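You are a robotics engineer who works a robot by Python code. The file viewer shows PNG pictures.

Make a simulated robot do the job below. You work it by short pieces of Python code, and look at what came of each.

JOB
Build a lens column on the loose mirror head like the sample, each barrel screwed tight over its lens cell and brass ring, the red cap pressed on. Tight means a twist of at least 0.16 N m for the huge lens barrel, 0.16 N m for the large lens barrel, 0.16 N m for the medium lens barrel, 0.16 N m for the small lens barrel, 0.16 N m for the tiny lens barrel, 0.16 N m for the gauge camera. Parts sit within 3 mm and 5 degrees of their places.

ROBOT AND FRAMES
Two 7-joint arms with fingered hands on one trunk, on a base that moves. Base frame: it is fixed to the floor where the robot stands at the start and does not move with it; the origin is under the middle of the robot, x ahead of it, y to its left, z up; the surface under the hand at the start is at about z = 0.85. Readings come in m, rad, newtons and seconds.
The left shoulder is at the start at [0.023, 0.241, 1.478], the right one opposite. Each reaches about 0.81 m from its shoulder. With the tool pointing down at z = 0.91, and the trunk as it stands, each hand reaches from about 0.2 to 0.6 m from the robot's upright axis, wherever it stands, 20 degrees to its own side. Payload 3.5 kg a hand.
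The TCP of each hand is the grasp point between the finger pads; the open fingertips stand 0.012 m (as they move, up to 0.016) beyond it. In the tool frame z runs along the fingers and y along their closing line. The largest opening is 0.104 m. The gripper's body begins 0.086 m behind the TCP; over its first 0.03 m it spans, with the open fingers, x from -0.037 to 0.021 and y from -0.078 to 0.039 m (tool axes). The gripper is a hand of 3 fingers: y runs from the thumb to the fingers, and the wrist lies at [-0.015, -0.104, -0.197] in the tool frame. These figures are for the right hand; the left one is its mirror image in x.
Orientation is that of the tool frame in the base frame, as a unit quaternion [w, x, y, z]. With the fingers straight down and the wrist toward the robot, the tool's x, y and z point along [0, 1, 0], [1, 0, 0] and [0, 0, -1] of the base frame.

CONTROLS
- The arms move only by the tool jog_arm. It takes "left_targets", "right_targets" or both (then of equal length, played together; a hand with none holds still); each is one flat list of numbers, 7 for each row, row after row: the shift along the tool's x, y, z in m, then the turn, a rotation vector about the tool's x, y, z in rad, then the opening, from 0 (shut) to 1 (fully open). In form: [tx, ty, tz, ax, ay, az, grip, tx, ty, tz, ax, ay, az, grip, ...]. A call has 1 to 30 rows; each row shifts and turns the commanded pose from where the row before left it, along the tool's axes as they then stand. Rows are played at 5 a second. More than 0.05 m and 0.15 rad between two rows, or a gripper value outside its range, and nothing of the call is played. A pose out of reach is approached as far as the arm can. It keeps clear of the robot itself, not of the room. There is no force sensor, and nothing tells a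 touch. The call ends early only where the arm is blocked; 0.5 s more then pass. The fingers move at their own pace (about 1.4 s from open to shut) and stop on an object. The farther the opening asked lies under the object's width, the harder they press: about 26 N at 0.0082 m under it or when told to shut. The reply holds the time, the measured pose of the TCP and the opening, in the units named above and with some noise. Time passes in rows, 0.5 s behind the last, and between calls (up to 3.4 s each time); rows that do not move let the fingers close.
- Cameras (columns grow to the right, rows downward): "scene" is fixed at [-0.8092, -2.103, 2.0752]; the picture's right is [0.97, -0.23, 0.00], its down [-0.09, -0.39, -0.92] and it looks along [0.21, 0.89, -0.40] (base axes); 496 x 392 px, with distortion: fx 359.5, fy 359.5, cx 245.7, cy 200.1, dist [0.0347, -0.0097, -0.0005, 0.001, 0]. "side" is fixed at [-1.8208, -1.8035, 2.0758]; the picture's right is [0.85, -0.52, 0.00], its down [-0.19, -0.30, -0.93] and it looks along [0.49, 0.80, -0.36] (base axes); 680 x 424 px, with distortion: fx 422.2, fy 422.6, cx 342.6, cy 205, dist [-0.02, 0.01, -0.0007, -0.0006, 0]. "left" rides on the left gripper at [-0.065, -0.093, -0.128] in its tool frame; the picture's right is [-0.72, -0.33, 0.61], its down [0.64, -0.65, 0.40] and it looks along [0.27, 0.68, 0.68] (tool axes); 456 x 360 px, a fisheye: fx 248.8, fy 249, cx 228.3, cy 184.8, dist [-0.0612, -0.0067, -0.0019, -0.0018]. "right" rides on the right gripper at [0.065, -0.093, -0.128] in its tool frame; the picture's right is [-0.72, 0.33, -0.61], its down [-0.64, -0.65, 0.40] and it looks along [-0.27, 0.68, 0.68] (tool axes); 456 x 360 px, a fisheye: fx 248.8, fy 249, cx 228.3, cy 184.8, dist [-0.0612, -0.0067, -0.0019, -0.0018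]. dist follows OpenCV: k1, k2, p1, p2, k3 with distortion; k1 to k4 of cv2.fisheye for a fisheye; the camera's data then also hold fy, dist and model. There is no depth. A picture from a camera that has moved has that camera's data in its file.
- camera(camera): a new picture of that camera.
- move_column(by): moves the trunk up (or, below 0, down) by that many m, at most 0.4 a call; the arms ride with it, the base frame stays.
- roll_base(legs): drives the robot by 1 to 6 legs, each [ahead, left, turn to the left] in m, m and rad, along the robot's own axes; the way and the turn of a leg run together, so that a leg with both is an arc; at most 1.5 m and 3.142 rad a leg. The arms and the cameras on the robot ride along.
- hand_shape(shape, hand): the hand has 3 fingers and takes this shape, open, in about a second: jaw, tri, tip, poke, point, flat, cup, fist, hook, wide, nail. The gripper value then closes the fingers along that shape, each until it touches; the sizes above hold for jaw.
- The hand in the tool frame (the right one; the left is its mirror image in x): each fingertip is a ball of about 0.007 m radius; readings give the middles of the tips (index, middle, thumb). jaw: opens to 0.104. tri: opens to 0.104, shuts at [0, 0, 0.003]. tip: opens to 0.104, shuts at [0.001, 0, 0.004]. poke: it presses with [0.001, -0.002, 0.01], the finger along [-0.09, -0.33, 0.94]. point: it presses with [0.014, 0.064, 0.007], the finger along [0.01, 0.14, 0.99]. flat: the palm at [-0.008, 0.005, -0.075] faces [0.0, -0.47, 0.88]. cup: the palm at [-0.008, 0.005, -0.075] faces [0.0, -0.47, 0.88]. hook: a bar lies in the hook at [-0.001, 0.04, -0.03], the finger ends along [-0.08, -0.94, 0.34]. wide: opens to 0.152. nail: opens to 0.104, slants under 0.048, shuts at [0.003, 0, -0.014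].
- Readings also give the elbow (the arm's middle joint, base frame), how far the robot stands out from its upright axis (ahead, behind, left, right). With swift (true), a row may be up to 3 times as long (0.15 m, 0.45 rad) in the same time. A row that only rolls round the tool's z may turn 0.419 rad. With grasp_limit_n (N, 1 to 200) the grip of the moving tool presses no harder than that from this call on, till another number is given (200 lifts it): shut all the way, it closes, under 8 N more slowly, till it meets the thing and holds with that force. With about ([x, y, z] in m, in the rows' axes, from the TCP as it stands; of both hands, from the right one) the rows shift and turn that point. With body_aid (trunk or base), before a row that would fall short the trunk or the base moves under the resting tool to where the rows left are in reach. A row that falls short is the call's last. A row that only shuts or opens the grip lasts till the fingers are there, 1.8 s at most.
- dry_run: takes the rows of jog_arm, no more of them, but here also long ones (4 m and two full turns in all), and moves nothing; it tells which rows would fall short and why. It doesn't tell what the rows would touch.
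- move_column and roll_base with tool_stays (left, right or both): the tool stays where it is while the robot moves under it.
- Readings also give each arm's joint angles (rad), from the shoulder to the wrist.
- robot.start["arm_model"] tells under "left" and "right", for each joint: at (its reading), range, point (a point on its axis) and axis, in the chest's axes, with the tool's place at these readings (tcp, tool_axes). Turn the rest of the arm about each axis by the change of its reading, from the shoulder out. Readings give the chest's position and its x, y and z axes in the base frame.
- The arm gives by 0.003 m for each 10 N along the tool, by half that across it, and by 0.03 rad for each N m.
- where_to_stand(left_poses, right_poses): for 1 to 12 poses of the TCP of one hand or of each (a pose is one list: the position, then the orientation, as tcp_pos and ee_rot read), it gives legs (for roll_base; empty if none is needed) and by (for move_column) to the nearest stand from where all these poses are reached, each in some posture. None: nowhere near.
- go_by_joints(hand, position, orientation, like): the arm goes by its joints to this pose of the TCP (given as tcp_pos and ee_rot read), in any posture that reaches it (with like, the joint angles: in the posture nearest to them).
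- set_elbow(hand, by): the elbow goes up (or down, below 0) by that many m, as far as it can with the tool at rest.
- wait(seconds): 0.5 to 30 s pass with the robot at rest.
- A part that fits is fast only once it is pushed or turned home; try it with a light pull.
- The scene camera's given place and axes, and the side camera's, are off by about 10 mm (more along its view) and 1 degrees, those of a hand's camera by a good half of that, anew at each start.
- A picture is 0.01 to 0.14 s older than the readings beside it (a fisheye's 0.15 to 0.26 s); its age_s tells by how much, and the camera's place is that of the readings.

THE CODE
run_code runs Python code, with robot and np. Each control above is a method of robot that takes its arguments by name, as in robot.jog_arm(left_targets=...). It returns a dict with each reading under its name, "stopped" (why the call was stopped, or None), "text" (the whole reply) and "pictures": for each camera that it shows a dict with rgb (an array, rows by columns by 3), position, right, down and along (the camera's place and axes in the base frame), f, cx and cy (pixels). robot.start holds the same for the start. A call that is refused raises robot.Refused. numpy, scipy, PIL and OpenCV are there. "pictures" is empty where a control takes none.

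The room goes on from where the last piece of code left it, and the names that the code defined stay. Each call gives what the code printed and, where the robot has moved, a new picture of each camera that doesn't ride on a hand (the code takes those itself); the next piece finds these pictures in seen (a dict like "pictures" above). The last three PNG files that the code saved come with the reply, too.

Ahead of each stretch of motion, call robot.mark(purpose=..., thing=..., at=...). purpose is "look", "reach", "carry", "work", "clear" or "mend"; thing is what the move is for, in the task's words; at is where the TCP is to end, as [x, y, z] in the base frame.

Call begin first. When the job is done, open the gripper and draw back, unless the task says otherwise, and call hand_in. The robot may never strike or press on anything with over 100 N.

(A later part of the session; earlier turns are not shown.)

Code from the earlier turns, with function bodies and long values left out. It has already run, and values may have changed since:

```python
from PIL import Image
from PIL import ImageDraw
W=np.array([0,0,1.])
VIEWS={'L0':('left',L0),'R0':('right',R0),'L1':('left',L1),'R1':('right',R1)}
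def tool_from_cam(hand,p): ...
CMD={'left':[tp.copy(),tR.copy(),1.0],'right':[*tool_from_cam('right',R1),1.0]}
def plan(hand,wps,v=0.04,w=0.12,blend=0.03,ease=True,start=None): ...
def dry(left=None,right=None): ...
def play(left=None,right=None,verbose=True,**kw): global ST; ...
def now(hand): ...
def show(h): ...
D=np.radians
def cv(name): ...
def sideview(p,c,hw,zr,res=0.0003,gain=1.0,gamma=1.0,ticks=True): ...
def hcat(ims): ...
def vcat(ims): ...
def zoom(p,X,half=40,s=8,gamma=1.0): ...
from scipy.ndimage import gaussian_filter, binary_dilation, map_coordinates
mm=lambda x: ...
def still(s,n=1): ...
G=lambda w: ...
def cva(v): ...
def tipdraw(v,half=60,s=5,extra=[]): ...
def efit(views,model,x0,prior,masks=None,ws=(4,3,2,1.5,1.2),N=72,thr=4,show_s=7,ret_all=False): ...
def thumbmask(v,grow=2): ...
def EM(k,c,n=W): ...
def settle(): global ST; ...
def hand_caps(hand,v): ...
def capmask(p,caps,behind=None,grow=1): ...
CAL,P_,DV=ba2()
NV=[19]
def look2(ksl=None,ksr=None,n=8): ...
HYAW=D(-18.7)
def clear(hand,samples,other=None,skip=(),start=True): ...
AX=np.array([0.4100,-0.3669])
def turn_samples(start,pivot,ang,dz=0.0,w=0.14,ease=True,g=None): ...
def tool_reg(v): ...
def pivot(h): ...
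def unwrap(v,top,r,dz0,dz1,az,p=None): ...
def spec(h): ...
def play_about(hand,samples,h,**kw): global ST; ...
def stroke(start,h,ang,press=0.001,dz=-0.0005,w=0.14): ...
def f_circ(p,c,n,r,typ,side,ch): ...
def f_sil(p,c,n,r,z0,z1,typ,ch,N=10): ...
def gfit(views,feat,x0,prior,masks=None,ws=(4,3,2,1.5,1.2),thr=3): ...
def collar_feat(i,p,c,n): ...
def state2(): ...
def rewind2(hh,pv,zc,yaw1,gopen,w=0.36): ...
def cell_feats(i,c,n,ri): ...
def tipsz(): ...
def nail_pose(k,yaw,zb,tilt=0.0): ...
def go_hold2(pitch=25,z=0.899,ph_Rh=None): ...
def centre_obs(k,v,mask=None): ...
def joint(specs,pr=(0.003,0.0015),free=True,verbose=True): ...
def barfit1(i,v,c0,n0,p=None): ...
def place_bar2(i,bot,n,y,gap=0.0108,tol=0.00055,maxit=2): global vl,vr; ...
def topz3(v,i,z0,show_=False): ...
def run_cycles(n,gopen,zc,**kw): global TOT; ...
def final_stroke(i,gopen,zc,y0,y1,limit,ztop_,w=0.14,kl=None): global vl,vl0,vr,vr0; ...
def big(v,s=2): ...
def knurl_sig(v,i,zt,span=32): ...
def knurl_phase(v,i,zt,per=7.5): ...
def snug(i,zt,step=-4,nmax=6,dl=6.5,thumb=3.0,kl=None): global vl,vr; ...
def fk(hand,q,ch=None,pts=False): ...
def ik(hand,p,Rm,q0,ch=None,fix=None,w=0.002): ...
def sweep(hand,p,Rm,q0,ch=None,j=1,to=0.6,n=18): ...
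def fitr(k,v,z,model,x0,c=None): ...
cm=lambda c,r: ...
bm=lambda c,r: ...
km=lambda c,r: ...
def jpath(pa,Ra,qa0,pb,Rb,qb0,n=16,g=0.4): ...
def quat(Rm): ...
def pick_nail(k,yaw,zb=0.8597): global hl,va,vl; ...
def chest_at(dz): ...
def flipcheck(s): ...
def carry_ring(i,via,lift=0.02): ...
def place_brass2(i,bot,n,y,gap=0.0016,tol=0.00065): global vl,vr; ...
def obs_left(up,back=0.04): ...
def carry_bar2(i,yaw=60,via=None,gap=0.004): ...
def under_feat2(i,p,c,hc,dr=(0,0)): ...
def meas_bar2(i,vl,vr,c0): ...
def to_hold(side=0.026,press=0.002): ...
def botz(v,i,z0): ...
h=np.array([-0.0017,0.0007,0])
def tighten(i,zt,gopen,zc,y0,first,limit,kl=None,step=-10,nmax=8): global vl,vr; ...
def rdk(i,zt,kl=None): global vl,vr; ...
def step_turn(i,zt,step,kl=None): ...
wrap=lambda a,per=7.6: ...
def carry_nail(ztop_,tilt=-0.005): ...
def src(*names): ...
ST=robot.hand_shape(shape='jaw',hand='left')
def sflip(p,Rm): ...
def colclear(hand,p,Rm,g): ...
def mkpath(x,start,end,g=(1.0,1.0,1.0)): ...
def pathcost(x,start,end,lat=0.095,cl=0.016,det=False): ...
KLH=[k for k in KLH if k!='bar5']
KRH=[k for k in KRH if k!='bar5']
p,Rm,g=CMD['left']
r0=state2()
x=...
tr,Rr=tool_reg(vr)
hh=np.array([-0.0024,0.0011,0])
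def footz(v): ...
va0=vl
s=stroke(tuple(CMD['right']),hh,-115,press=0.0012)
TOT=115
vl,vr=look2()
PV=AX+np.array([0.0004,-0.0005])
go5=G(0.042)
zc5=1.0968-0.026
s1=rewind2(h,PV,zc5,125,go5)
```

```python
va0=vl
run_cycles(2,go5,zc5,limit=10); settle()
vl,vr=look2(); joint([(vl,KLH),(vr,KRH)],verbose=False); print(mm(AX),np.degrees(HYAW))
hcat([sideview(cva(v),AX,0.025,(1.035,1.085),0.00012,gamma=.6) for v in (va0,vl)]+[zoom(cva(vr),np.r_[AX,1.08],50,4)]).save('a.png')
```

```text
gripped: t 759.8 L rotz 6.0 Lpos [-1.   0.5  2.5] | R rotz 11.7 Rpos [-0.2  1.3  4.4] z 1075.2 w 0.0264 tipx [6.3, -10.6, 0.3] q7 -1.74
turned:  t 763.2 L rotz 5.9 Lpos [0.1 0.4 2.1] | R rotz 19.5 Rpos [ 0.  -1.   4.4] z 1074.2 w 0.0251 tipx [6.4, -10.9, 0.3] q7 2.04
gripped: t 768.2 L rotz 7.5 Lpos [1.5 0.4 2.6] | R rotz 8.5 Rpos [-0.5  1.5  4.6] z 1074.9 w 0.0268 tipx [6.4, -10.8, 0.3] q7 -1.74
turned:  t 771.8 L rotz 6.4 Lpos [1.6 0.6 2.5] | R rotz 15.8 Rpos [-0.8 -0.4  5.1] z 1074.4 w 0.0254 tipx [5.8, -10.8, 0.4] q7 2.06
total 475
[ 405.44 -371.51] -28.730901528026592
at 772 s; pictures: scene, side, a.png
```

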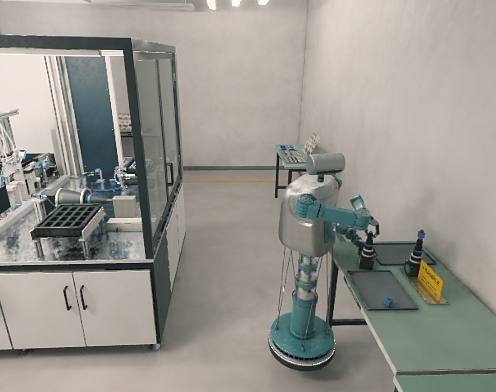

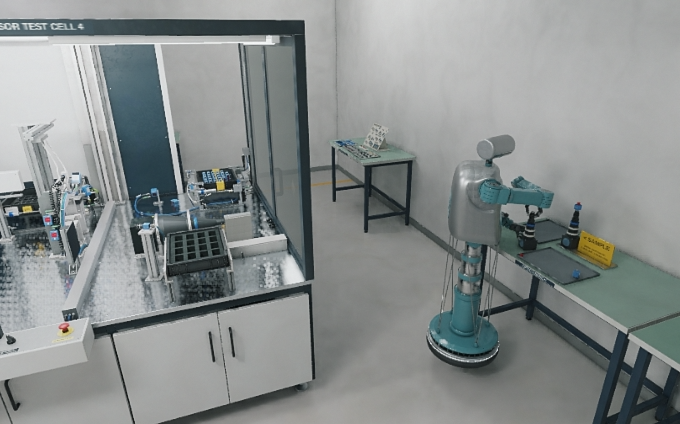

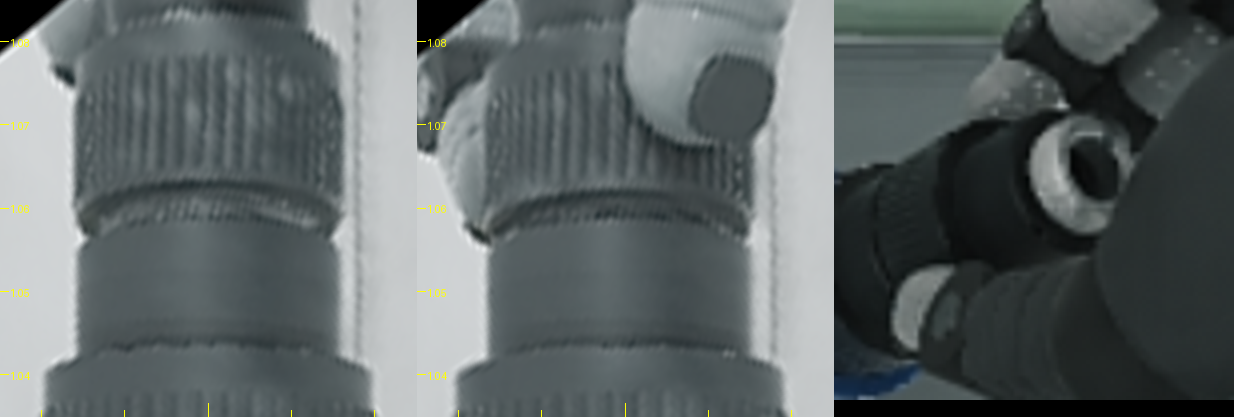

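```python
va0=vl; LB=6.5
run_cycles(3,go5,zc5-0.0022,limit=10); settle()
vl,vr=look2(); joint([(vl,KLH),(vr,KRH)],verbose=False); print(mm(AX),np.degrees(HYAW))
hcat([sideview(cva(v),AX,0.025,(1.035,1.085),0.00012,gamma=.6) for v in (va0,vl)]+[zoom(cva(vr),np.r_[AX,1.08],50,4)]).save('a.png')
```

```text
gripped: t 777.5 L rotz 6.3 Lpos [1.7 0.4 2.4] | R rotz 10.0 Rpos [0.5 0.7 4.4] z 1073.0 w 0.0269 tipx [6.4, -11.6, 0.4] q7 -1.75
turned:  t 781.1 L rotz 7.5 Lpos [1.7 0.9 2.6] | R rotz 18.4 Rpos [-0.8  0.4  4.4] z 1072.1 w 0.0258 tipx [5.7, -11.0, -1.4] q7 2.03
gripped: t 786.2 L rotz 7.7 Lpos [1.8 0.9 2.5] | R rotz 14.2 Rpos [-0.   2.2  4.8] z 1072.9 w 0.027 tipx [5.7, -11.0, 0.0] q7 -1.75
turned:  t 789.8 L rotz 6.7 Lpos [-0.1  2.1  1.9] | R rotz 16.4 Rpos [-1.   0.7  4.7] z 1071.8 w 0.0253 tipx [6.4, -11.2, -0.7] q7 2.05
gripped: t 794.6 L rotz 4.3 Lpos [1.1 0.9 1.7] | R rotz 16.4 Rpos [-0.1  2.5  5.1] z 1072.7 w 0.0276 tipx [6.1, -11.1, -0.7] q7 -1.75
turned:  t 798.2 L rotz 8.7 Lpos [0.1 1.8 2.3] | R rotz 16.9 Rpos [0.4 1.1 4.5] z 1071.1 w 0.0261 tipx [6.6, -11.1, -0.7] q7 2.07
total 1015
[ 405.05 -370.28] -28.779285527468552
at 799 s; pictures: scene, side, a.png
```

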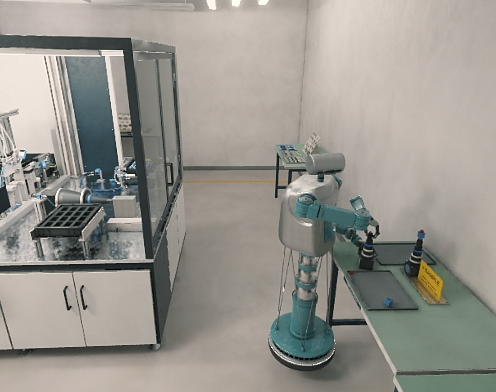

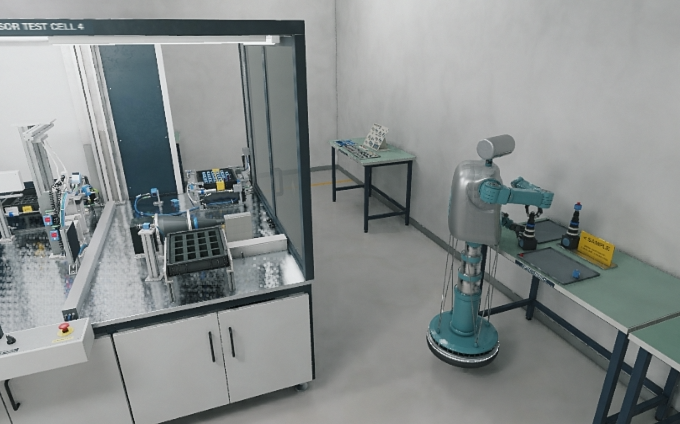

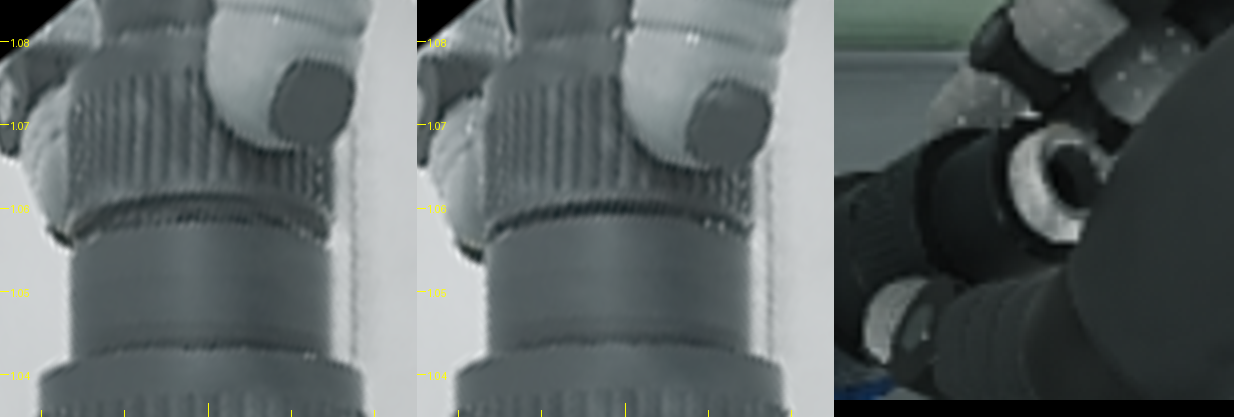

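```python
zc=zc5-0.0037
r,kp=tighten(5,1.095,go5,zc,55,-45,22); TOT+=45
r,kp=step_turn(5,1.095,-12); TOT+=12; print(TOT)
```

```text
gripped: t 803.4 L rotz 4.6 Lpos [0.8 1.4 1.8] | R rotz 15.6 Rpos [0.4 2.7 4.9] z 1072.0 w 0.0243 tipx [5.4, -10.6, -0.7] q7 -0.26
t 805.7 L rotz 4.7 Lpos [0.8 1.4 1.8] | R rotz 13.8 Rpos [0.4 0.5 5.4] z 1071.7 w 0.0225 tipx [5.7, -10.5, -0.7] q7 1.00
     yaw 10.0 head -28.91 AX [ 404.95 -369.98] knurl 3.34 (2.86) below 0.79 (1.36) tips y [17.7, 16.8, -20.7]
t 807.4 L rotz 5.5 Lpos [0.7 1.3 1.9] | R rotz 20.9 Rpos [0.4 2.  5.6] z 1071.9 w 0.0217 tipx [6.1, -10.6, -0.1] q7 1.24
     yaw -2.0 head -28.81 AX [ 404.86 -369.72] knurl -3.54 (2.82) below 0.32 (1.33) tips y [17.3, 18.1, -20.3]
1072
at 807 s; pictures: scene, side
```

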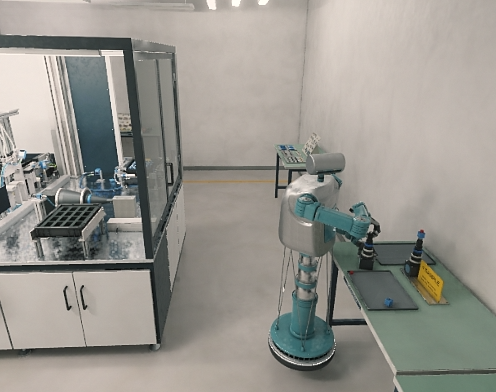

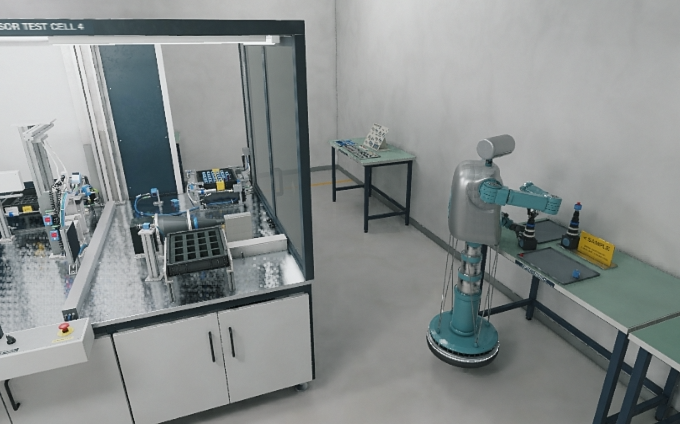

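```python
for j in range(4):
    r,kp=step_turn(5,1.095,-10); TOT+=10
    if r[0]<1.5 or abs(r[2])>3: break
print(TOT)
hcat([sideview(cva(vl),AX,0.025,(1.035,1.085),0.00012,gamma=.6),zoom(cva(vr),np.r_[AX,1.08],50,4)]).save('a.png')
```

```text
t 808.8 L rotz 5.4 Lpos [0.7 1.2 1.9] | R rotz 18.9 Rpos [1.3 2.4 4.2] z 1070.5 w 0.0219 tipx [5.8, -10.6, -1.7] q7 1.41
     yaw -12.0 head -28.83 AX [ 404.8  -369.55] knurl -0.71 (2.76) below 0.70 (1.25) tips y [17.0, 18.1, -21.1]
t 810.2 L rotz 4.4 Lpos [0.6 1.1 1.9] | R rotz 23.9 Rpos [0.2 1.1 4.2] z 1070.5 w 0.0219 tipx [7.3, -11.3, 0.9] q7 1.52
     yaw -22.0 head -28.91 AX [ 404.7  -369.41] knurl 1.22 (2.71) below 0.43 (1.34) tips y [15.9, 18.8, -21.4]
t 811.5 L rotz 3.9 Lpos [0.4 0.9 2.1] | R rotz 18.1 Rpos [2.4 2.1 5.1] z 1071.4 w 0.0221 tipx [7.0, -11.7, 3.2] q7 1.66
     yaw -32.0 head -29.18 AX [ 404.51 -369.48] knurl -1.41 (1.57) below 1.64 (1.32) tips y [14.8, 18.7, -19.2]
1102
at 811 s; pictures: scene, side, a.png
```

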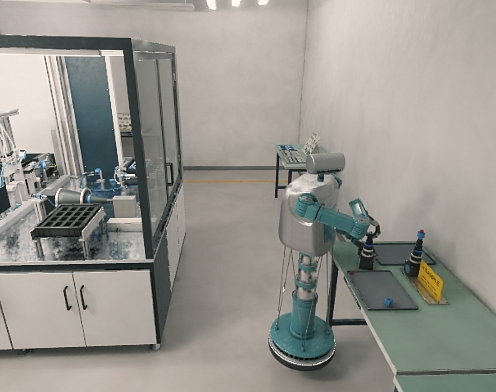

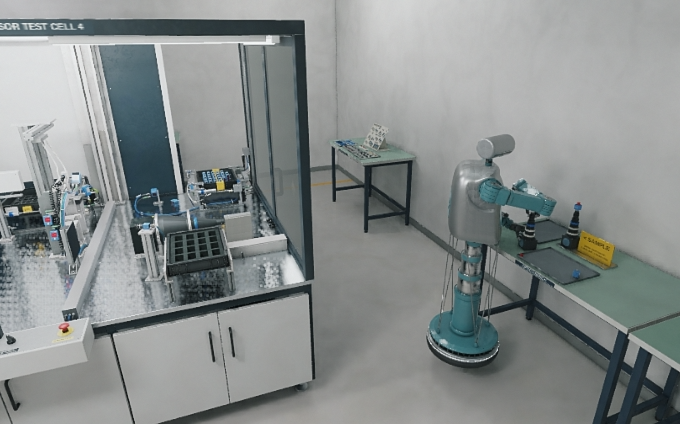

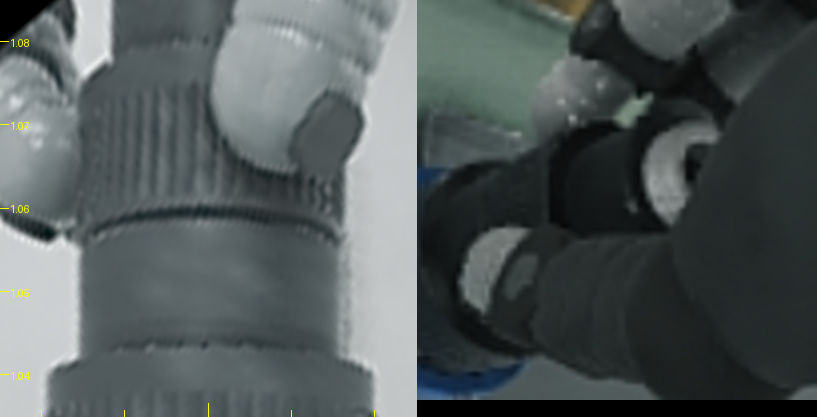

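```python
def step_turn2(i,zt,step,**kw):
    s=turn_samples(CMD['right'],pivot(h),D(step),w=0.1,ease=False,g=0.0); play_about('right',still(s,1),h,**kw); settle(); return rdk(i,zt)
va0=vl
r,kp=step_turn2(5,1.095,-5,grasp_limit_n=26); TOT+=5
hcat([sideview(cva(v),AX,0.025,(1.035,1.085),0.00012,gamma=.6) for v in (va0,vl)]+[zoom(cva(vr),np.r_[AX,1.08],50,4)]).save('a.png')
```

```text
t 812.8 L rotz 6.0 Lpos [-0.2 -0.7  1.6] | R rotz 10.1 Rpos [1.  2.2 5.2] z 1071.5 w 0.0205 tipx [7.1, -11.3, 5.4] q7 1.73
     yaw -37.0 head -29.43 AX [ 404.09 -370.2 ] knurl 1.88 (0.27) below 3.22 (1.44) tips y [10.5, 19.4, -16.3]
at 813 s; pictures: scene, side, a.png
```

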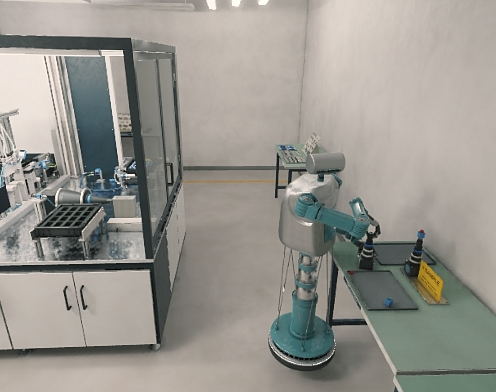

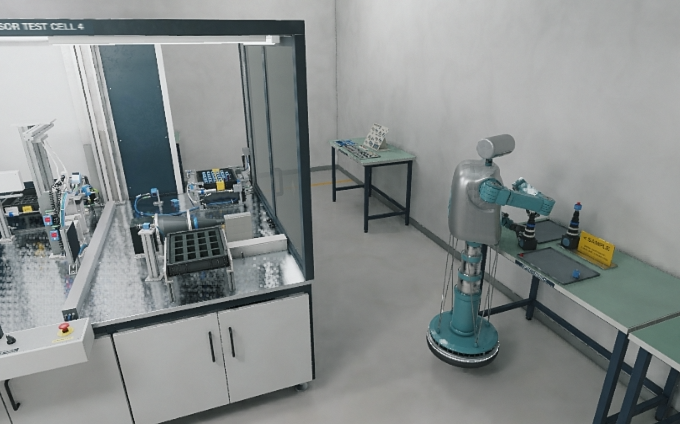

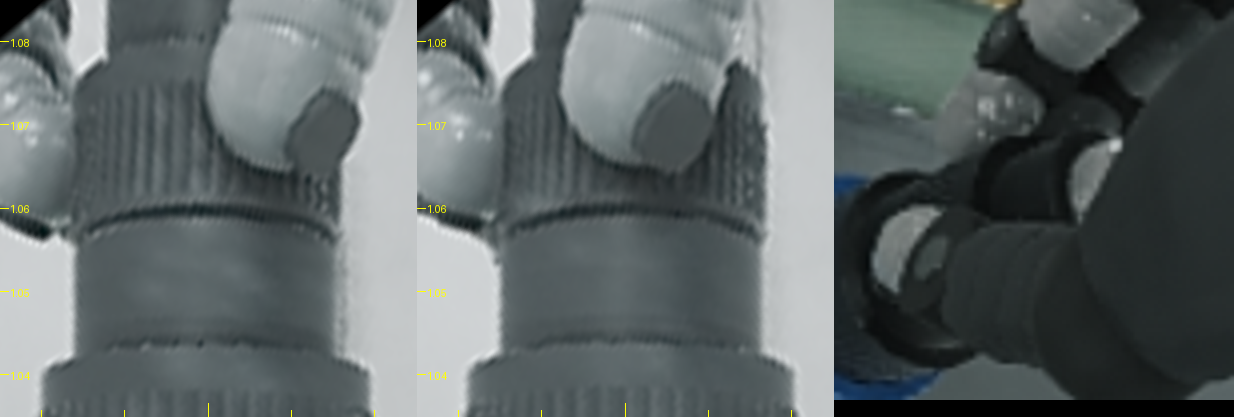

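```python
def tipcentre():
    T=np.array(ST['right_fingertips'])[:,:2]; A=2*(T[1:]-T[0]); b=(T[1:]**2).sum(1)-(T[0]**2).sum(); c=np.linalg.solve(A,b); return c,np.linalg.norm(T[0]-c)
c,R_=tipcentre(); p,Rm=now('right'); print('centre in tool',mm(c),mm(R_),'world',mm(p+Rm@np.r_[c,0.003]))
print(sorted([k for k in VIEWS if k[0]=='L'],key=lambda k:int(k[1:]) if k[1:].isdigit() else 0)[-10:])
n=NV[0]
hcat([sideview(cv('L%d'%j),np.array([0.4048,-0.3697]),0.045,(0.86,1.085),0.0003,gamma=.6) for j in (n-5,n-2,n-1,n)]).save('a.png')
hcat([big(vl,1),big(vr,1)]).save('b.png')
```

```text
centre in tool [-10.23  -1.85] 21.28 world [ 399.86 -375.52 1068.42]
['L187', 'L188', 'L189', 'L190', 'L191', 'L192', 'L193', 'L194', 'L195', 'L196']
at 813 s; pictures: a.png, b.png
```

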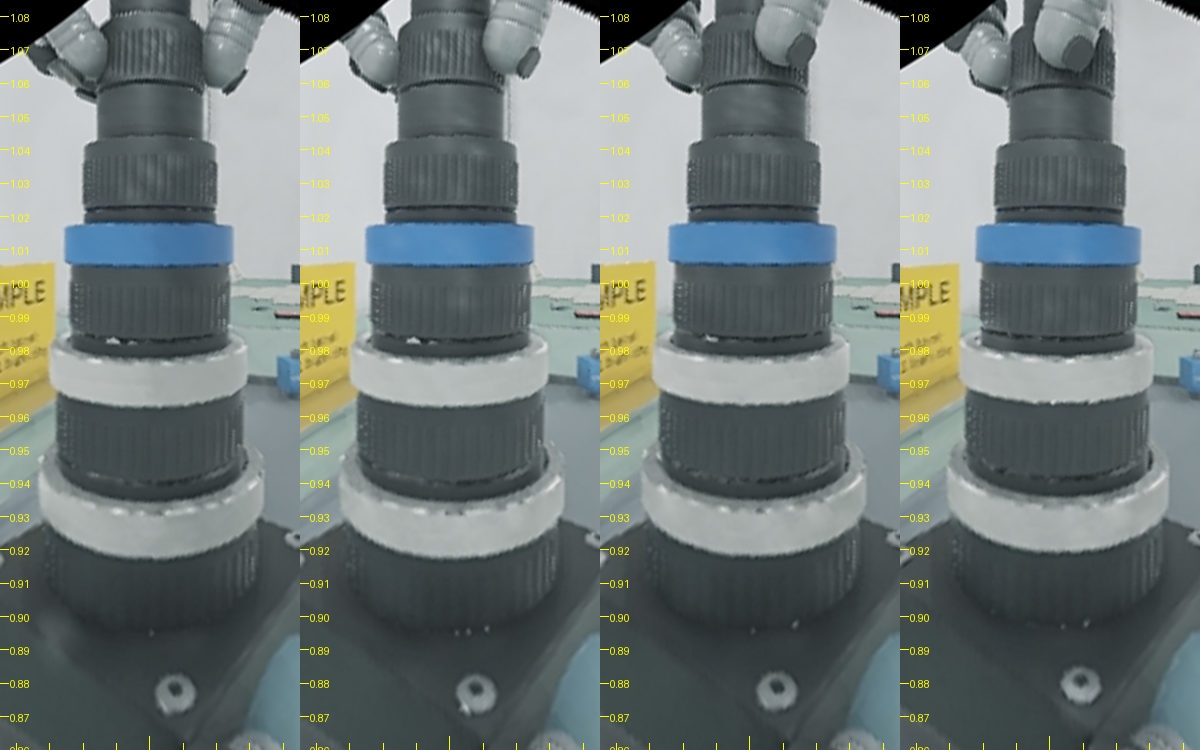

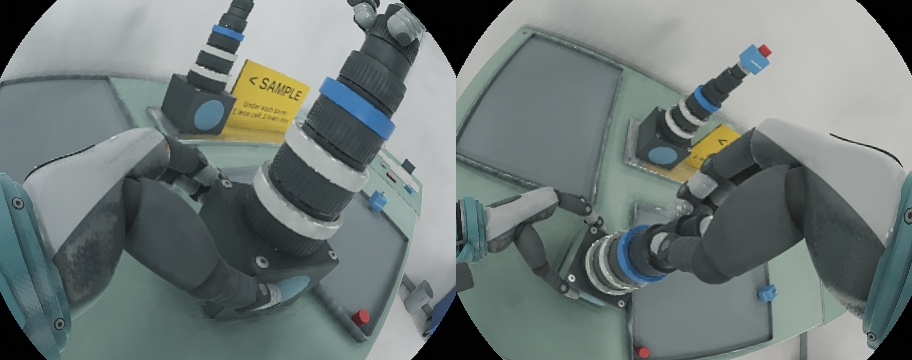

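```python
robot.mark(purpose='mend',thing='lens column, set it upright again',at=[float(v) for v in CMD['right'][0]+[0.004,0.005,0]])
p,Rm,g=CMD['right']; b=p+[0.004,0.005,0.0005]
play(right=plan('right',[(b,None,None)],v=0.0025,ease=False)+[(b,Rm,G(0.05))]); settle()
vl,vr=look2(); joint([(vl,KLH),(vr,KRH)],verbose=False); print(mm(AX),np.degrees(HYAW)); state2()
n=NV[0]
hcat([sideview(cv('L%d'%j),np.array([0.4048,-0.3697]),0.045,(0.86,1.085),0.0003,gamma=.6) for j in (n-6,n-1,n)]).save('a.png')
```

```text
right t 814.9 pos [ 0.4109 -0.3655  1.0722] meas-cmd mm [0.5 0.1 5.4] rot mrad [-0.5 -3.8 18.1] w 0.0494 q [ 1.36 -0.16 -1.58  1.84  0.69 -1.8   1.72]
[ 404.09 -371.02] -29.04487357811132
t 815.4 L rotz 5.4 Lpos [ 0.8 -0.1  2.5] | R rotz 18.5 Rpos [0.5 0.3 5.4] z 1072.2 w 0.05 tipx [6.2, -11.2, -0.6] q7 1.72
at 815 s; pictures: scene, side, a.png
```

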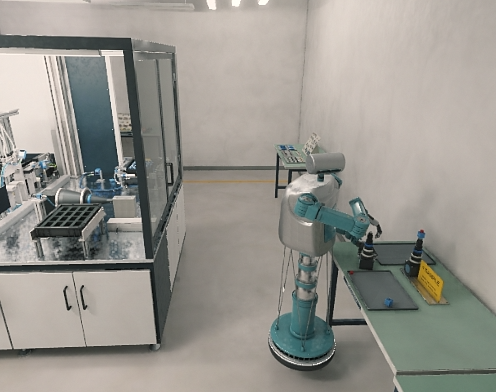

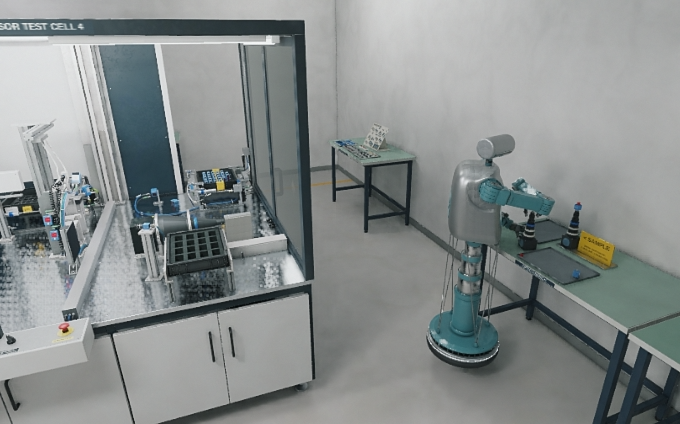

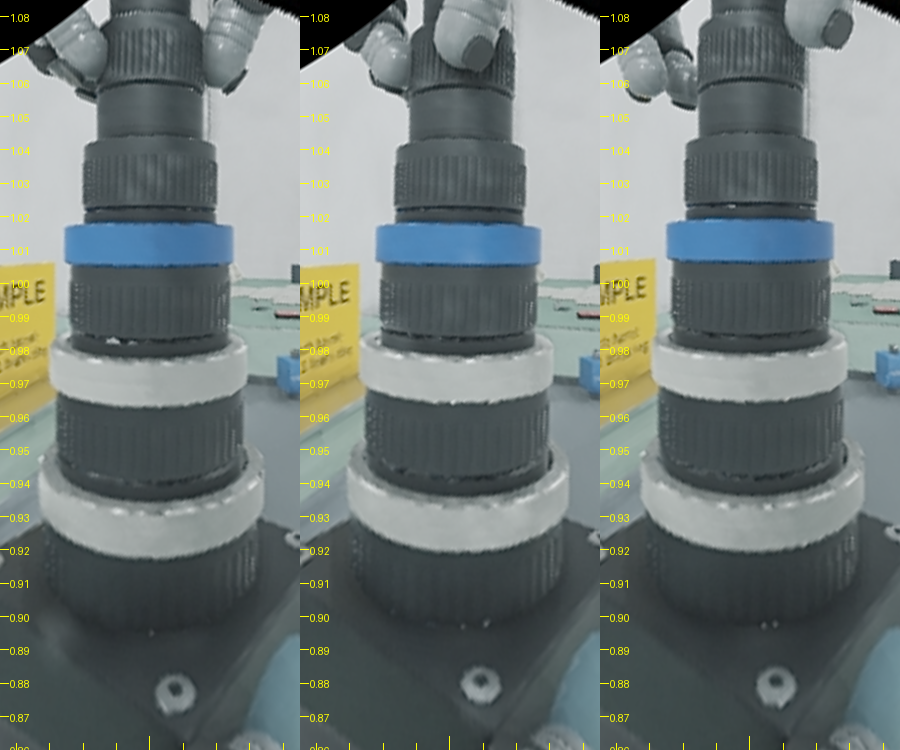

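```python
ps=[cva(vl),cva(vr)]
x,sd,q,im=gfit(ps,lambda x,j,p:([f_sil(p,x[:3],W,0.0155,-0.036,-0.026,1,'lum'),f_sil(p,x[:3],W,0.0147,-0.05,-0.043,1,'lum')] if j==0 else collar_feat(5,p,x[:3],W)[0]),[*AX,1.095],[.003,.003,.001],masks=[capmask(ps[0],hand_caps('right',vr),np.r_[AX,1.07],grow=3),thumbmask(vr)],ws=(4,3,2,1.5,1.2))
print(mm(x),mm(sd),q,'-AX',mm(x[:2]-AX)); hcat([im,big(vr,1)]).save('a.png'); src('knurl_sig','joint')
```

```text
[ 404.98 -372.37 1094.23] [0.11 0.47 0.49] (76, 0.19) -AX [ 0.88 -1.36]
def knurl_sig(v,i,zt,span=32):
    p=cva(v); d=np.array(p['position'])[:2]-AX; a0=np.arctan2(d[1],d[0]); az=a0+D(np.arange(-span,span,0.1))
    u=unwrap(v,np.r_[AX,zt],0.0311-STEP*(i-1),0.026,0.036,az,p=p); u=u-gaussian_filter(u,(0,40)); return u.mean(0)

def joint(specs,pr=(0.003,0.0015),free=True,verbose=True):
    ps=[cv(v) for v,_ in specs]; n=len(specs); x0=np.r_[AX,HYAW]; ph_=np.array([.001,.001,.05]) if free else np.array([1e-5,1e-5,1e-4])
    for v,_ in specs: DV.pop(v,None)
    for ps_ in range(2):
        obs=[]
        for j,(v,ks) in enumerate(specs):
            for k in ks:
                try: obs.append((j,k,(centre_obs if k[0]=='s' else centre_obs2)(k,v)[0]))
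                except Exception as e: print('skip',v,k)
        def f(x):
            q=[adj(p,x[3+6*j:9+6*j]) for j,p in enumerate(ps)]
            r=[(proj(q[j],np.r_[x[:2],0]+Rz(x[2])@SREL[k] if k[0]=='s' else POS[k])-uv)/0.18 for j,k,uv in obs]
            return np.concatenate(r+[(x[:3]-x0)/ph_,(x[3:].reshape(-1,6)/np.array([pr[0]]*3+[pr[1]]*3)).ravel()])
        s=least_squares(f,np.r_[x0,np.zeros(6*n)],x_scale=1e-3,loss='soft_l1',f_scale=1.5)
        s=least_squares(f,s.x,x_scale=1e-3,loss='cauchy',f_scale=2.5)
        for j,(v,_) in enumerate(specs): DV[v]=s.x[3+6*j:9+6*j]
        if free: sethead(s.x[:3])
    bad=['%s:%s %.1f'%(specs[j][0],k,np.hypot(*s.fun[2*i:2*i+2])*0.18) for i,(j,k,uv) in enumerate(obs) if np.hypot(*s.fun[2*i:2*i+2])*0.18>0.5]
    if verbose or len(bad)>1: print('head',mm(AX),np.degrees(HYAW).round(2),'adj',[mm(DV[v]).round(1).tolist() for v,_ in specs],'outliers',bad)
at 815 s; pictures: a.png
```

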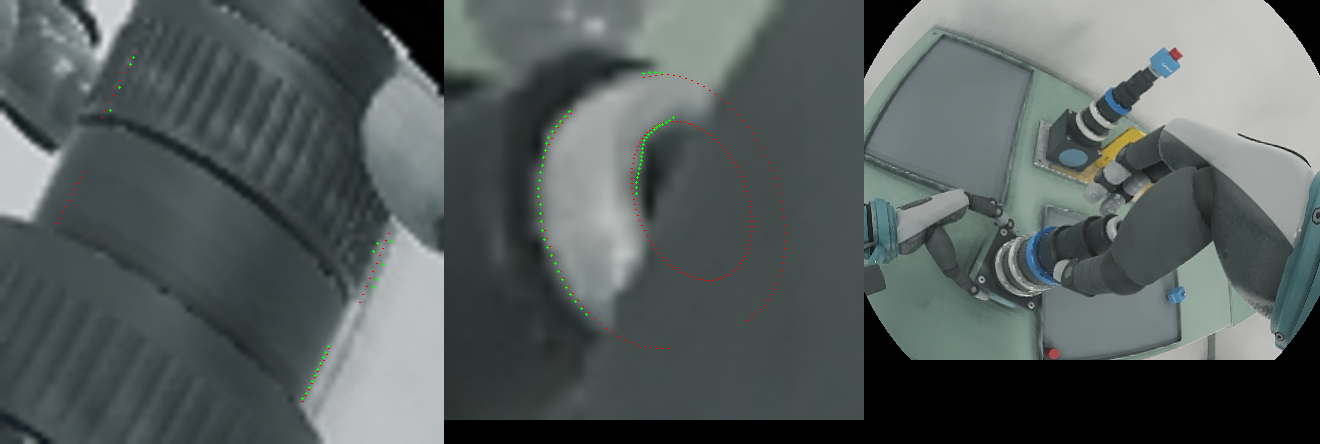

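```python
robot.mark(purpose='work',thing='tiny lens barrel, screw it tight',at=[float(AX[0]),float(AX[1]),1.07])
h5=np.array([-0.0007,0.0007,0]); PV=AX+np.array([0.0,-0.0018])
s1=rewind2(h5,PV,zc-0.0005,78,G(0.042))[1:]
play_about('right',still(s1,1),h5); settle(); show('right')
vl,vr=look2(); joint([(vl,KLH),(vr,KRH)],verbose=False); print(mm(AX))
def bar_in_tool(z=1.095,i=5):
    p=cv(vr); x,sd,q,im=efit([p],lambda x:EM('bar%d'%i,np.r_[x[:2],z]),[*AX],[.003,.003],masks=[thumbmask(vr)],ws=(4,3,2,1.5,1.2)); tp_,Rt=tool_from_cam('right',VIEWS[vr][1]); e=Rt.T@(np.r_[x,z]-tp_)
    tr,Rr=tool_reg(vr); print('top in tool',mm(e),q,'axis by head screws',mm(Rr.T@(np.r_[AX,1.07]-tr))); return e,im
e,im=bar_in_tool(); hcat([im,tipdraw(vr,60,4)]).save('a.png'); print(knurl_phase(vl,5,1.095,7.6),knurl_phase(vl,4,1.061,7.6)); VK0=vl
```

```text
right t 818.0 pos [ 0.4032 -0.3715  1.0709] meas-cmd mm [-0.1  1.8  4.3] rot mrad [ 6.9  1.5 12.5] w 0.0406 q [ 1.42  0.05 -1.5   1.47  1.84 -1.14 -0.85]
[ 404.23 -371.03]
top in tool [ -0.97   1.27 -24.08] (113, 0.27) axis by head screws [-1.48  0.46  0.16]
(np.float64(-3.5268403802990664), np.float64(0.4287781987678142)) (np.float64(0.5177903108123757), np.float64(1.4170158500072234))
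at 818 s; pictures: scene, side, a.png
```

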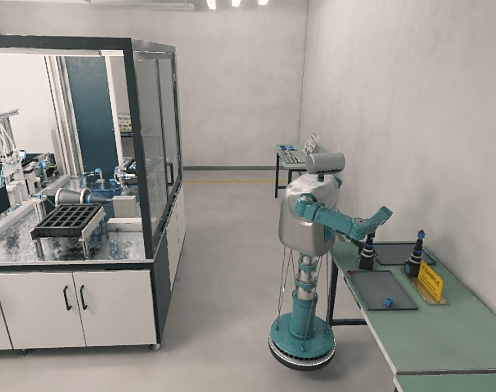

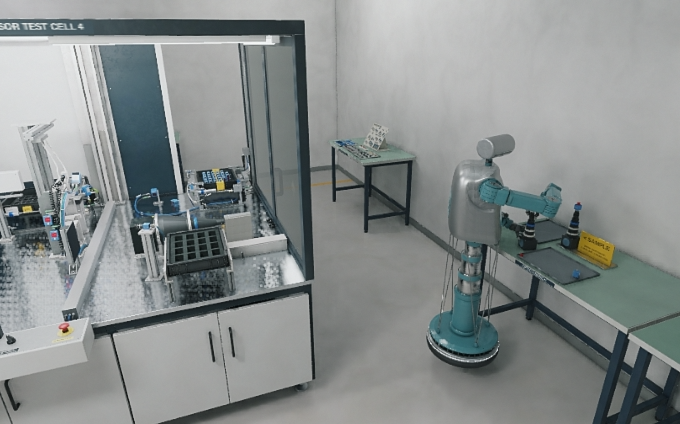

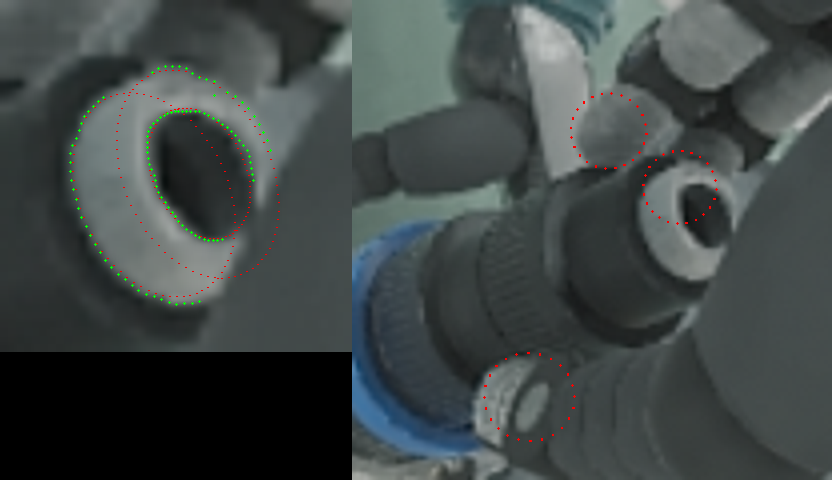

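```python
h=h5
p,Rm,g=CMD['right']; p=p-0.0006*Rm[:,0]
play(right=[(p,Rm,g),(p,Rm,0.0)],grasp_limit_n=20,verbose=False); print('gripped',end=' '); state2(); print(mm(tipcentre()[0]))
h=Rm.T@(np.r_[PV,p[2]]-p); print(h)
s=turn_samples(CMD['right'],pivot(h),D(-12),w=0.11,ease=False,g=0.0); play_about('right',s,h); r,kp=rdk(5,1.095); print(mm(tipcentre()[0]))
hcat([sideview(cva(v),AX,0.025,(1.035,1.085),0.00012,gamma=.6) for v in (VK0,vl)]).save('a.png')
```

```text
gripped t 819.3 L rotz 3.7 Lpos [ 0.4 -0.4  1.5] | R rotz 13.6 Rpos [0.4 1.3 4.4] z 1071.0 w 0.0264 tipx [5.7, -11.4, 0.7] q7 -0.85
[0.31 0.4 ]
[-0.0001  0.0007  0.    ]
t 820.3 L rotz 3.6 Lpos [ 0.4 -0.4  1.5] | R rotz 23.1 Rpos [-1.   2.4  2.9] z 1069.5 w 0.0243 tipx [5.5, -10.8, -4.5] q7 -0.58
     yaw 66.0 head -29.09 AX [ 404.24 -370.91] knurl 2.41 (1.03) below -0.21 (1.36) tips y [19.0, 19.6, -19.9]
[-3.34  0.54]
at 820 s; pictures: scene, side, a.png
```

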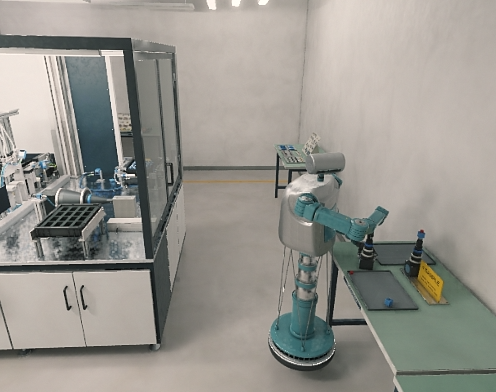

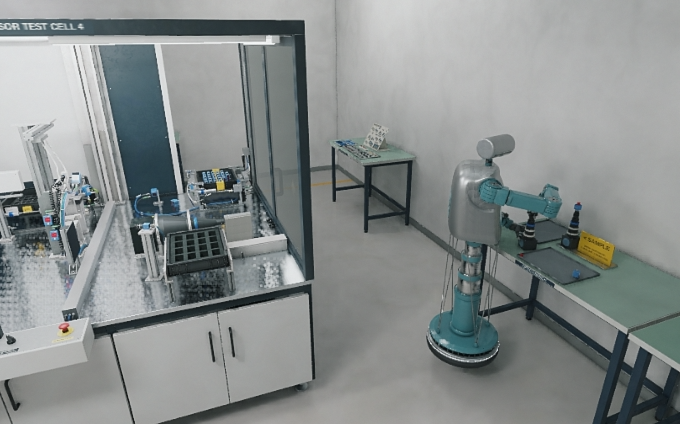

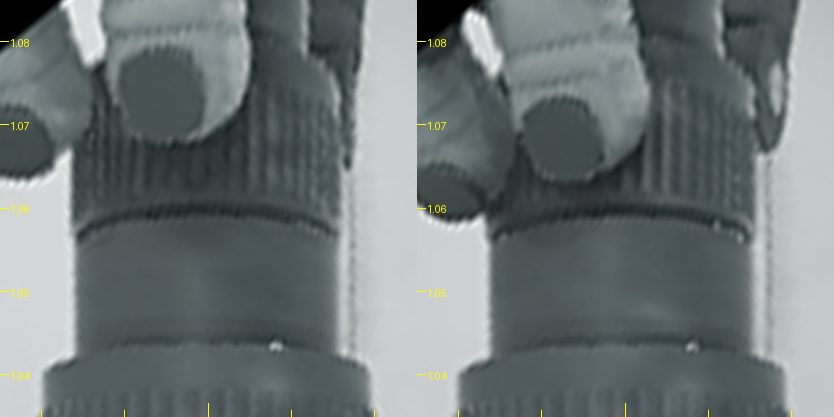

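```python
VK1=vl
s=turn_samples(CMD['right'],pivot(h),D(-6),w=0.11,ease=False,g=0.0); play_about('right',s,h); r,kp=rdk(5,1.095); print(mm(tipcentre()[0]))
hcat([sideview(cv(v),AX,0.025,(1.035,1.085),0.00012,gamma=.6) for v in (VK0,VK1,vl)]).save('a.png')
```

```text
t 821.0 L rotz 3.6 Lpos [ 0.3 -0.4  1.5] | R rotz 21.4 Rpos [-1.7  1.9  4.1] z 1070.7 w 0.024 tipx [5.5, -10.8, -2.9] q7 -0.41
     yaw 60.0 head -29.17 AX [ 404.26 -370.88] knurl -3.76 (1.28) below -0.03 (1.40) tips y [19.0, 19.6, -19.6]
[-3.33  0.71]
at 821 s; pictures: scene, side, a.png
```

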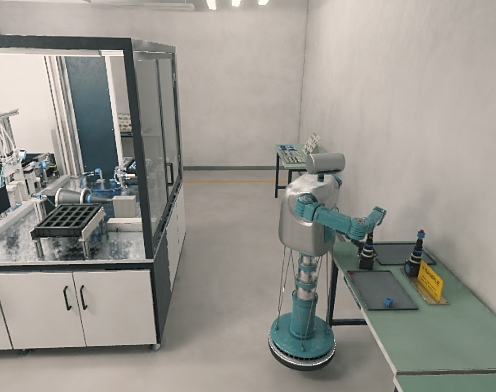

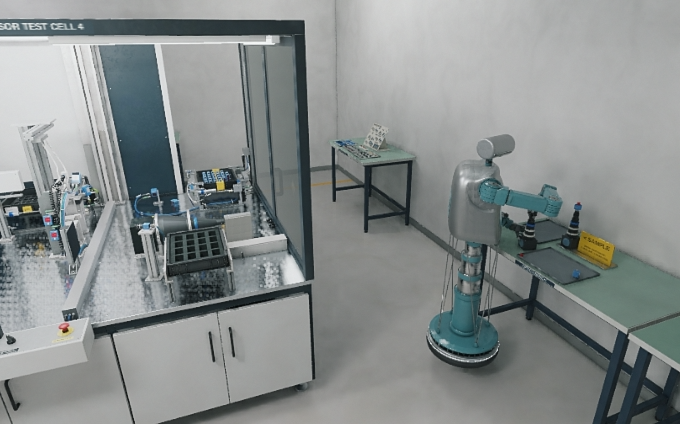

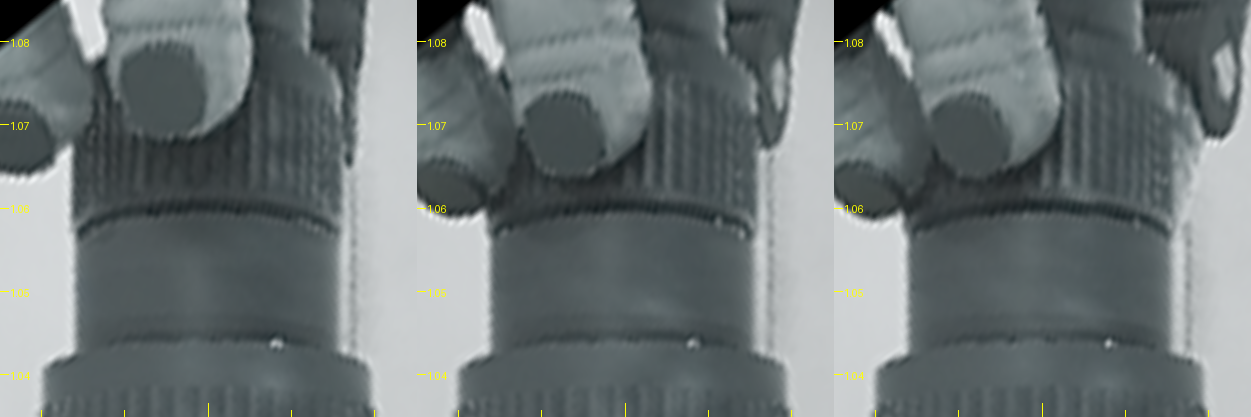

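```python
def stepq(step,i=5,zt=1.095,shift=0.0):
    s=turn_samples(CMD['right'],pivot(h),D(step),w=0.11,ease=False,g=0.0)
    s=[(a+b[:,0]*shift*(j+1)/len(s),b,c) for j,(a,b,c) in enumerate(s)]
    play_about('right',s,h); r,kp=rdk(i,zt); c=tipcentre()[0]; print('     centre',mm(c)); return r,c
for j in range(3):
    r,c=stepq(-7)
    if r[0]<0.5 or c[0]<-0.0046 or r[2]>1.5: break
```

```text
t 821.9 L rotz 2.4 Lpos [-0.5 -0.1  1.6] | R rotz 23.4 Rpos [0.2 3.2 5.3] z 1071.9 w 0.0233 tipx [5.5, -10.8, -1.2] q7 -0.21
     yaw 53.0 head -29.28 AX [ 404.08 -370.75] knurl -1.50 (2.48) below -0.51 (1.38) tips y [19.0, 19.6, -19.9]
     centre [-3.34  0.5 ]
t 822.7 L rotz 2.3 Lpos [-0.4 -0.2  1.5] | R rotz 21.6 Rpos [-1.8  3.4  3.3] z 1069.9 w 0.0234 tipx [6.3, -10.8, 4.4] q7 0.01
     yaw 46.0 head -29.28 AX [ 404.03 -370.78] knurl 0.93 (2.65) below -1.49 (1.41) tips y [18.7, 19.6, -19.2]
     centre [-3.25  0.18]
at 823 s; pictures: scene, side
```

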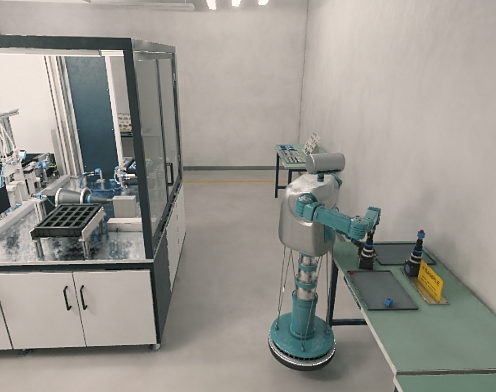

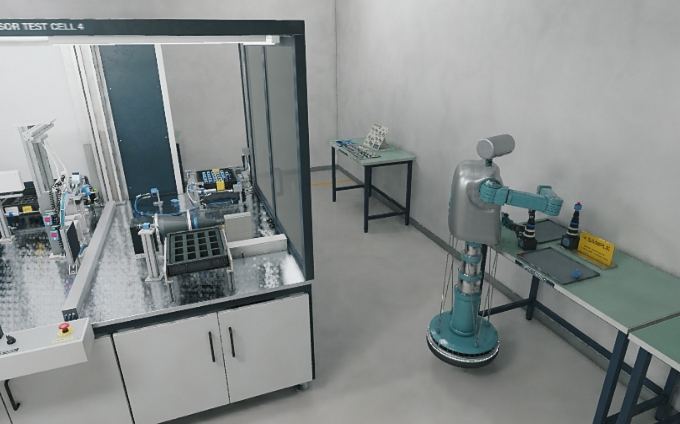

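```python
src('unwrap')
n=NV[0]; rows=[]
for j in range(n-14,n+1):
    v='L%d'%j
    if v not in VIEWS or v not in DV: continue
    p=cva(v); d=np.array(p['position'])[:2]-AX; a0=np.arctan2(d[1],d[0]); az=a0+D(np.arange(-60,60,0.1))
    u=unwrap(v,np.r_[AX,1.095],0.0157,0.020,0.040,az,p=p); w_=u-gaussian_filter(u,(0,60)); sig=w_[len(u)//2:].mean(0)[300:900]
    pers=np.arange(5,12,0.05); A=[abs((sig*np.hanning(600)*np.exp(-2j*np.pi*np.arange(600)*0.1/q)).sum())/600 for q in pers]
    print(v,'period %.2f amp %.2f'%(pers[np.argmax(A)],max(A)),u.shape)
    im=Image.fromarray(np.clip((u-u.mean())*4+128,0,255).astype(np.uint8)).resize((1200,60)).convert('RGB'); ImageDraw.Draw(im).text((2,2),v,fill=(255,255,0)); rows.append(im)
vcat(rows).save('a.png')
```

```text
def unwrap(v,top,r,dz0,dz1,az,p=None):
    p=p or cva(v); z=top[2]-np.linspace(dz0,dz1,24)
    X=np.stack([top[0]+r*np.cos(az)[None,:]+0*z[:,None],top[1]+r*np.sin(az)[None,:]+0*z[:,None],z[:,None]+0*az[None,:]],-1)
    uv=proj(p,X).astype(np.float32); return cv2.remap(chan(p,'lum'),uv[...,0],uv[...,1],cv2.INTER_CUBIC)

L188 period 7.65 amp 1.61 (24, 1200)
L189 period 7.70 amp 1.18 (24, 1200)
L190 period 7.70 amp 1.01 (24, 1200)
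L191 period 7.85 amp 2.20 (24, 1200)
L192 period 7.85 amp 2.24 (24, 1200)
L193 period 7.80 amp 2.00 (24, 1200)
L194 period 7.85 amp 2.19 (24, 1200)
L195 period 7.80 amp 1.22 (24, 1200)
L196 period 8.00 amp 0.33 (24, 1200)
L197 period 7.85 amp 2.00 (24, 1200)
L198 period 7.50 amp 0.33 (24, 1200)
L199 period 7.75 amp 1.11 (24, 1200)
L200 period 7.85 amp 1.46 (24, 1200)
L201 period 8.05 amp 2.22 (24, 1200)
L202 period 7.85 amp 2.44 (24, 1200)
at 823 s; pictures: a.png
```

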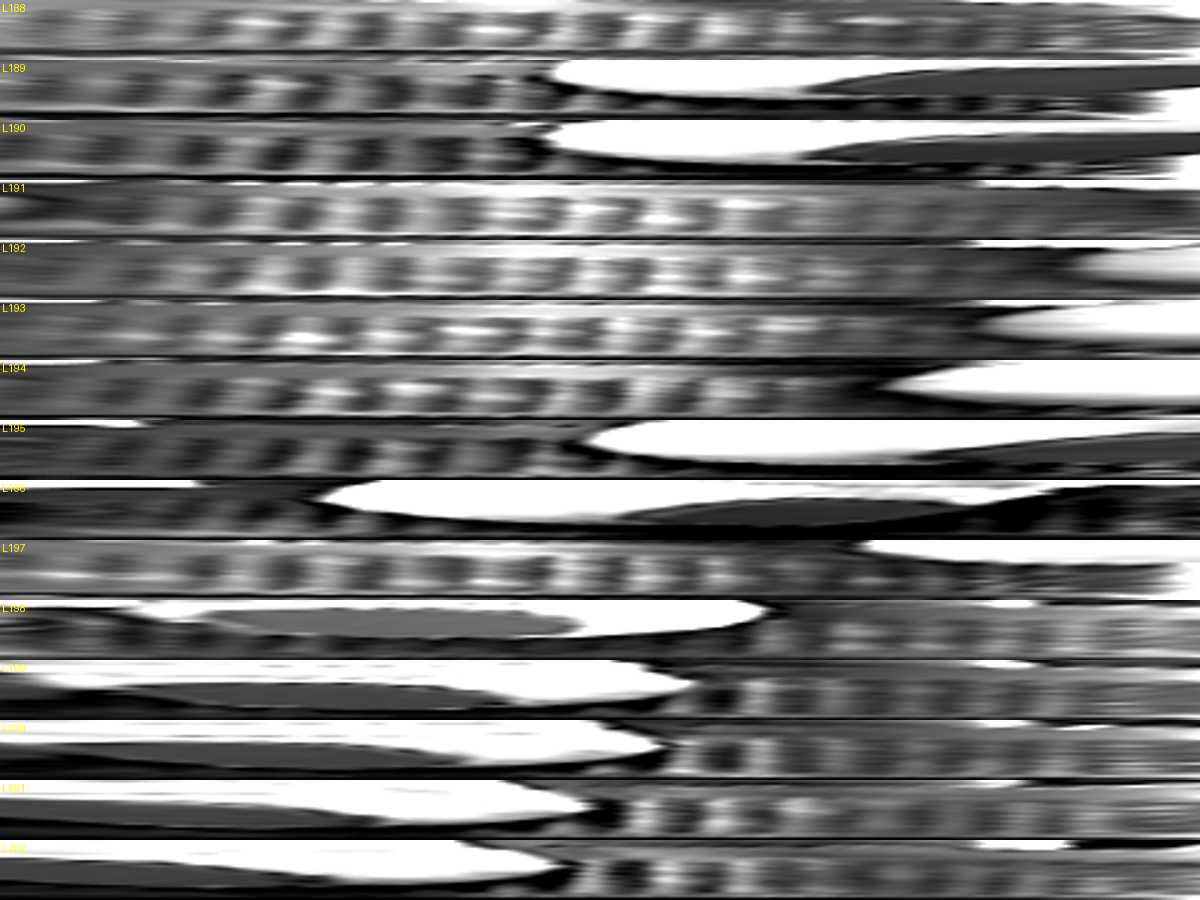

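```python
h5=np.array([0.0006,0.0007,0]); PV=AX+np.array([0.0,-0.0018]); VK1=vl
s1=rewind2(h5,PV,zc-0.0005,74,G(0.038)); s1=s1+[(s1[-1][0],s1[-1][1],0.0)]; h=h5
play_about('right',s1,h,grasp_limit_n=26); print('gripped',end=' '); r,kp=rdk(5,1.095); print(mm(tipcentre()[0])); VK2=vl
s=turn_samples(CMD['right'],pivot(h),D(-16),w=0.11,ease=False,g=0.0); play_about('right',s,h); r,kp=rdk(5,1.095); print(mm(tipcentre()[0]))
def knurl_rows(vs,zt=1.095,r_=0.0157):
    rows=[]
    for v in vs:
        p=cva(v); d=np.array(p['position'])[:2]-AX; a0=np.arctan2(d[1],d[0]); az=a0+D(np.arange(-60,60,0.1))
        u=unwrap(v,np.r_[AX,zt],r_,0.020,0.040,az,p=p); m=np.median(u[14:20,750:])
        im=Image.fromarray(np.clip((u-m)*5+128,0,255).astype(np.uint8)).resize((1200,70)).convert('RGB'); ImageDraw.Draw(im).text((2,2),v,fill=(255,255,0)); rows.append(im)
    return vcat(rows)
knurl_rows([VK1,VK2,vl]).save('a.png')
```

```text
gripped t 826.1 L rotz 3.5 Lpos [-0.8 -0.2  1.5] | R rotz 14.4 Rpos [-0.2  1.8  4.8] z 1071.4 w 0.0263 tipx [6.9, -10.8, -0.4] q7 -0.76
     yaw 74.0 head -29.06 AX [ 403.81 -370.76] knurl -3.47 (0.62) below 0.18 (1.39) tips y [18.4, 18.7, -20.3]
[-2.26  0.09]
t 827.2 L rotz 3.3 Lpos [-0.7 -0.2  1.4] | R rotz 21.9 Rpos [-0.2  2.8  5.1] z 1071.7 w 0.0213 tipx [7.4, -11.8, -5.0] q7 -0.36
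     yaw 58.0 head -29.05 AX [ 403.66 -370.71] knurl 1.63 (2.04) below -0.73 (1.39) tips y [19.8, 18.0, -19.6]
[-0.49  0.63]
at 827 s; pictures: scene, side, a.png
```

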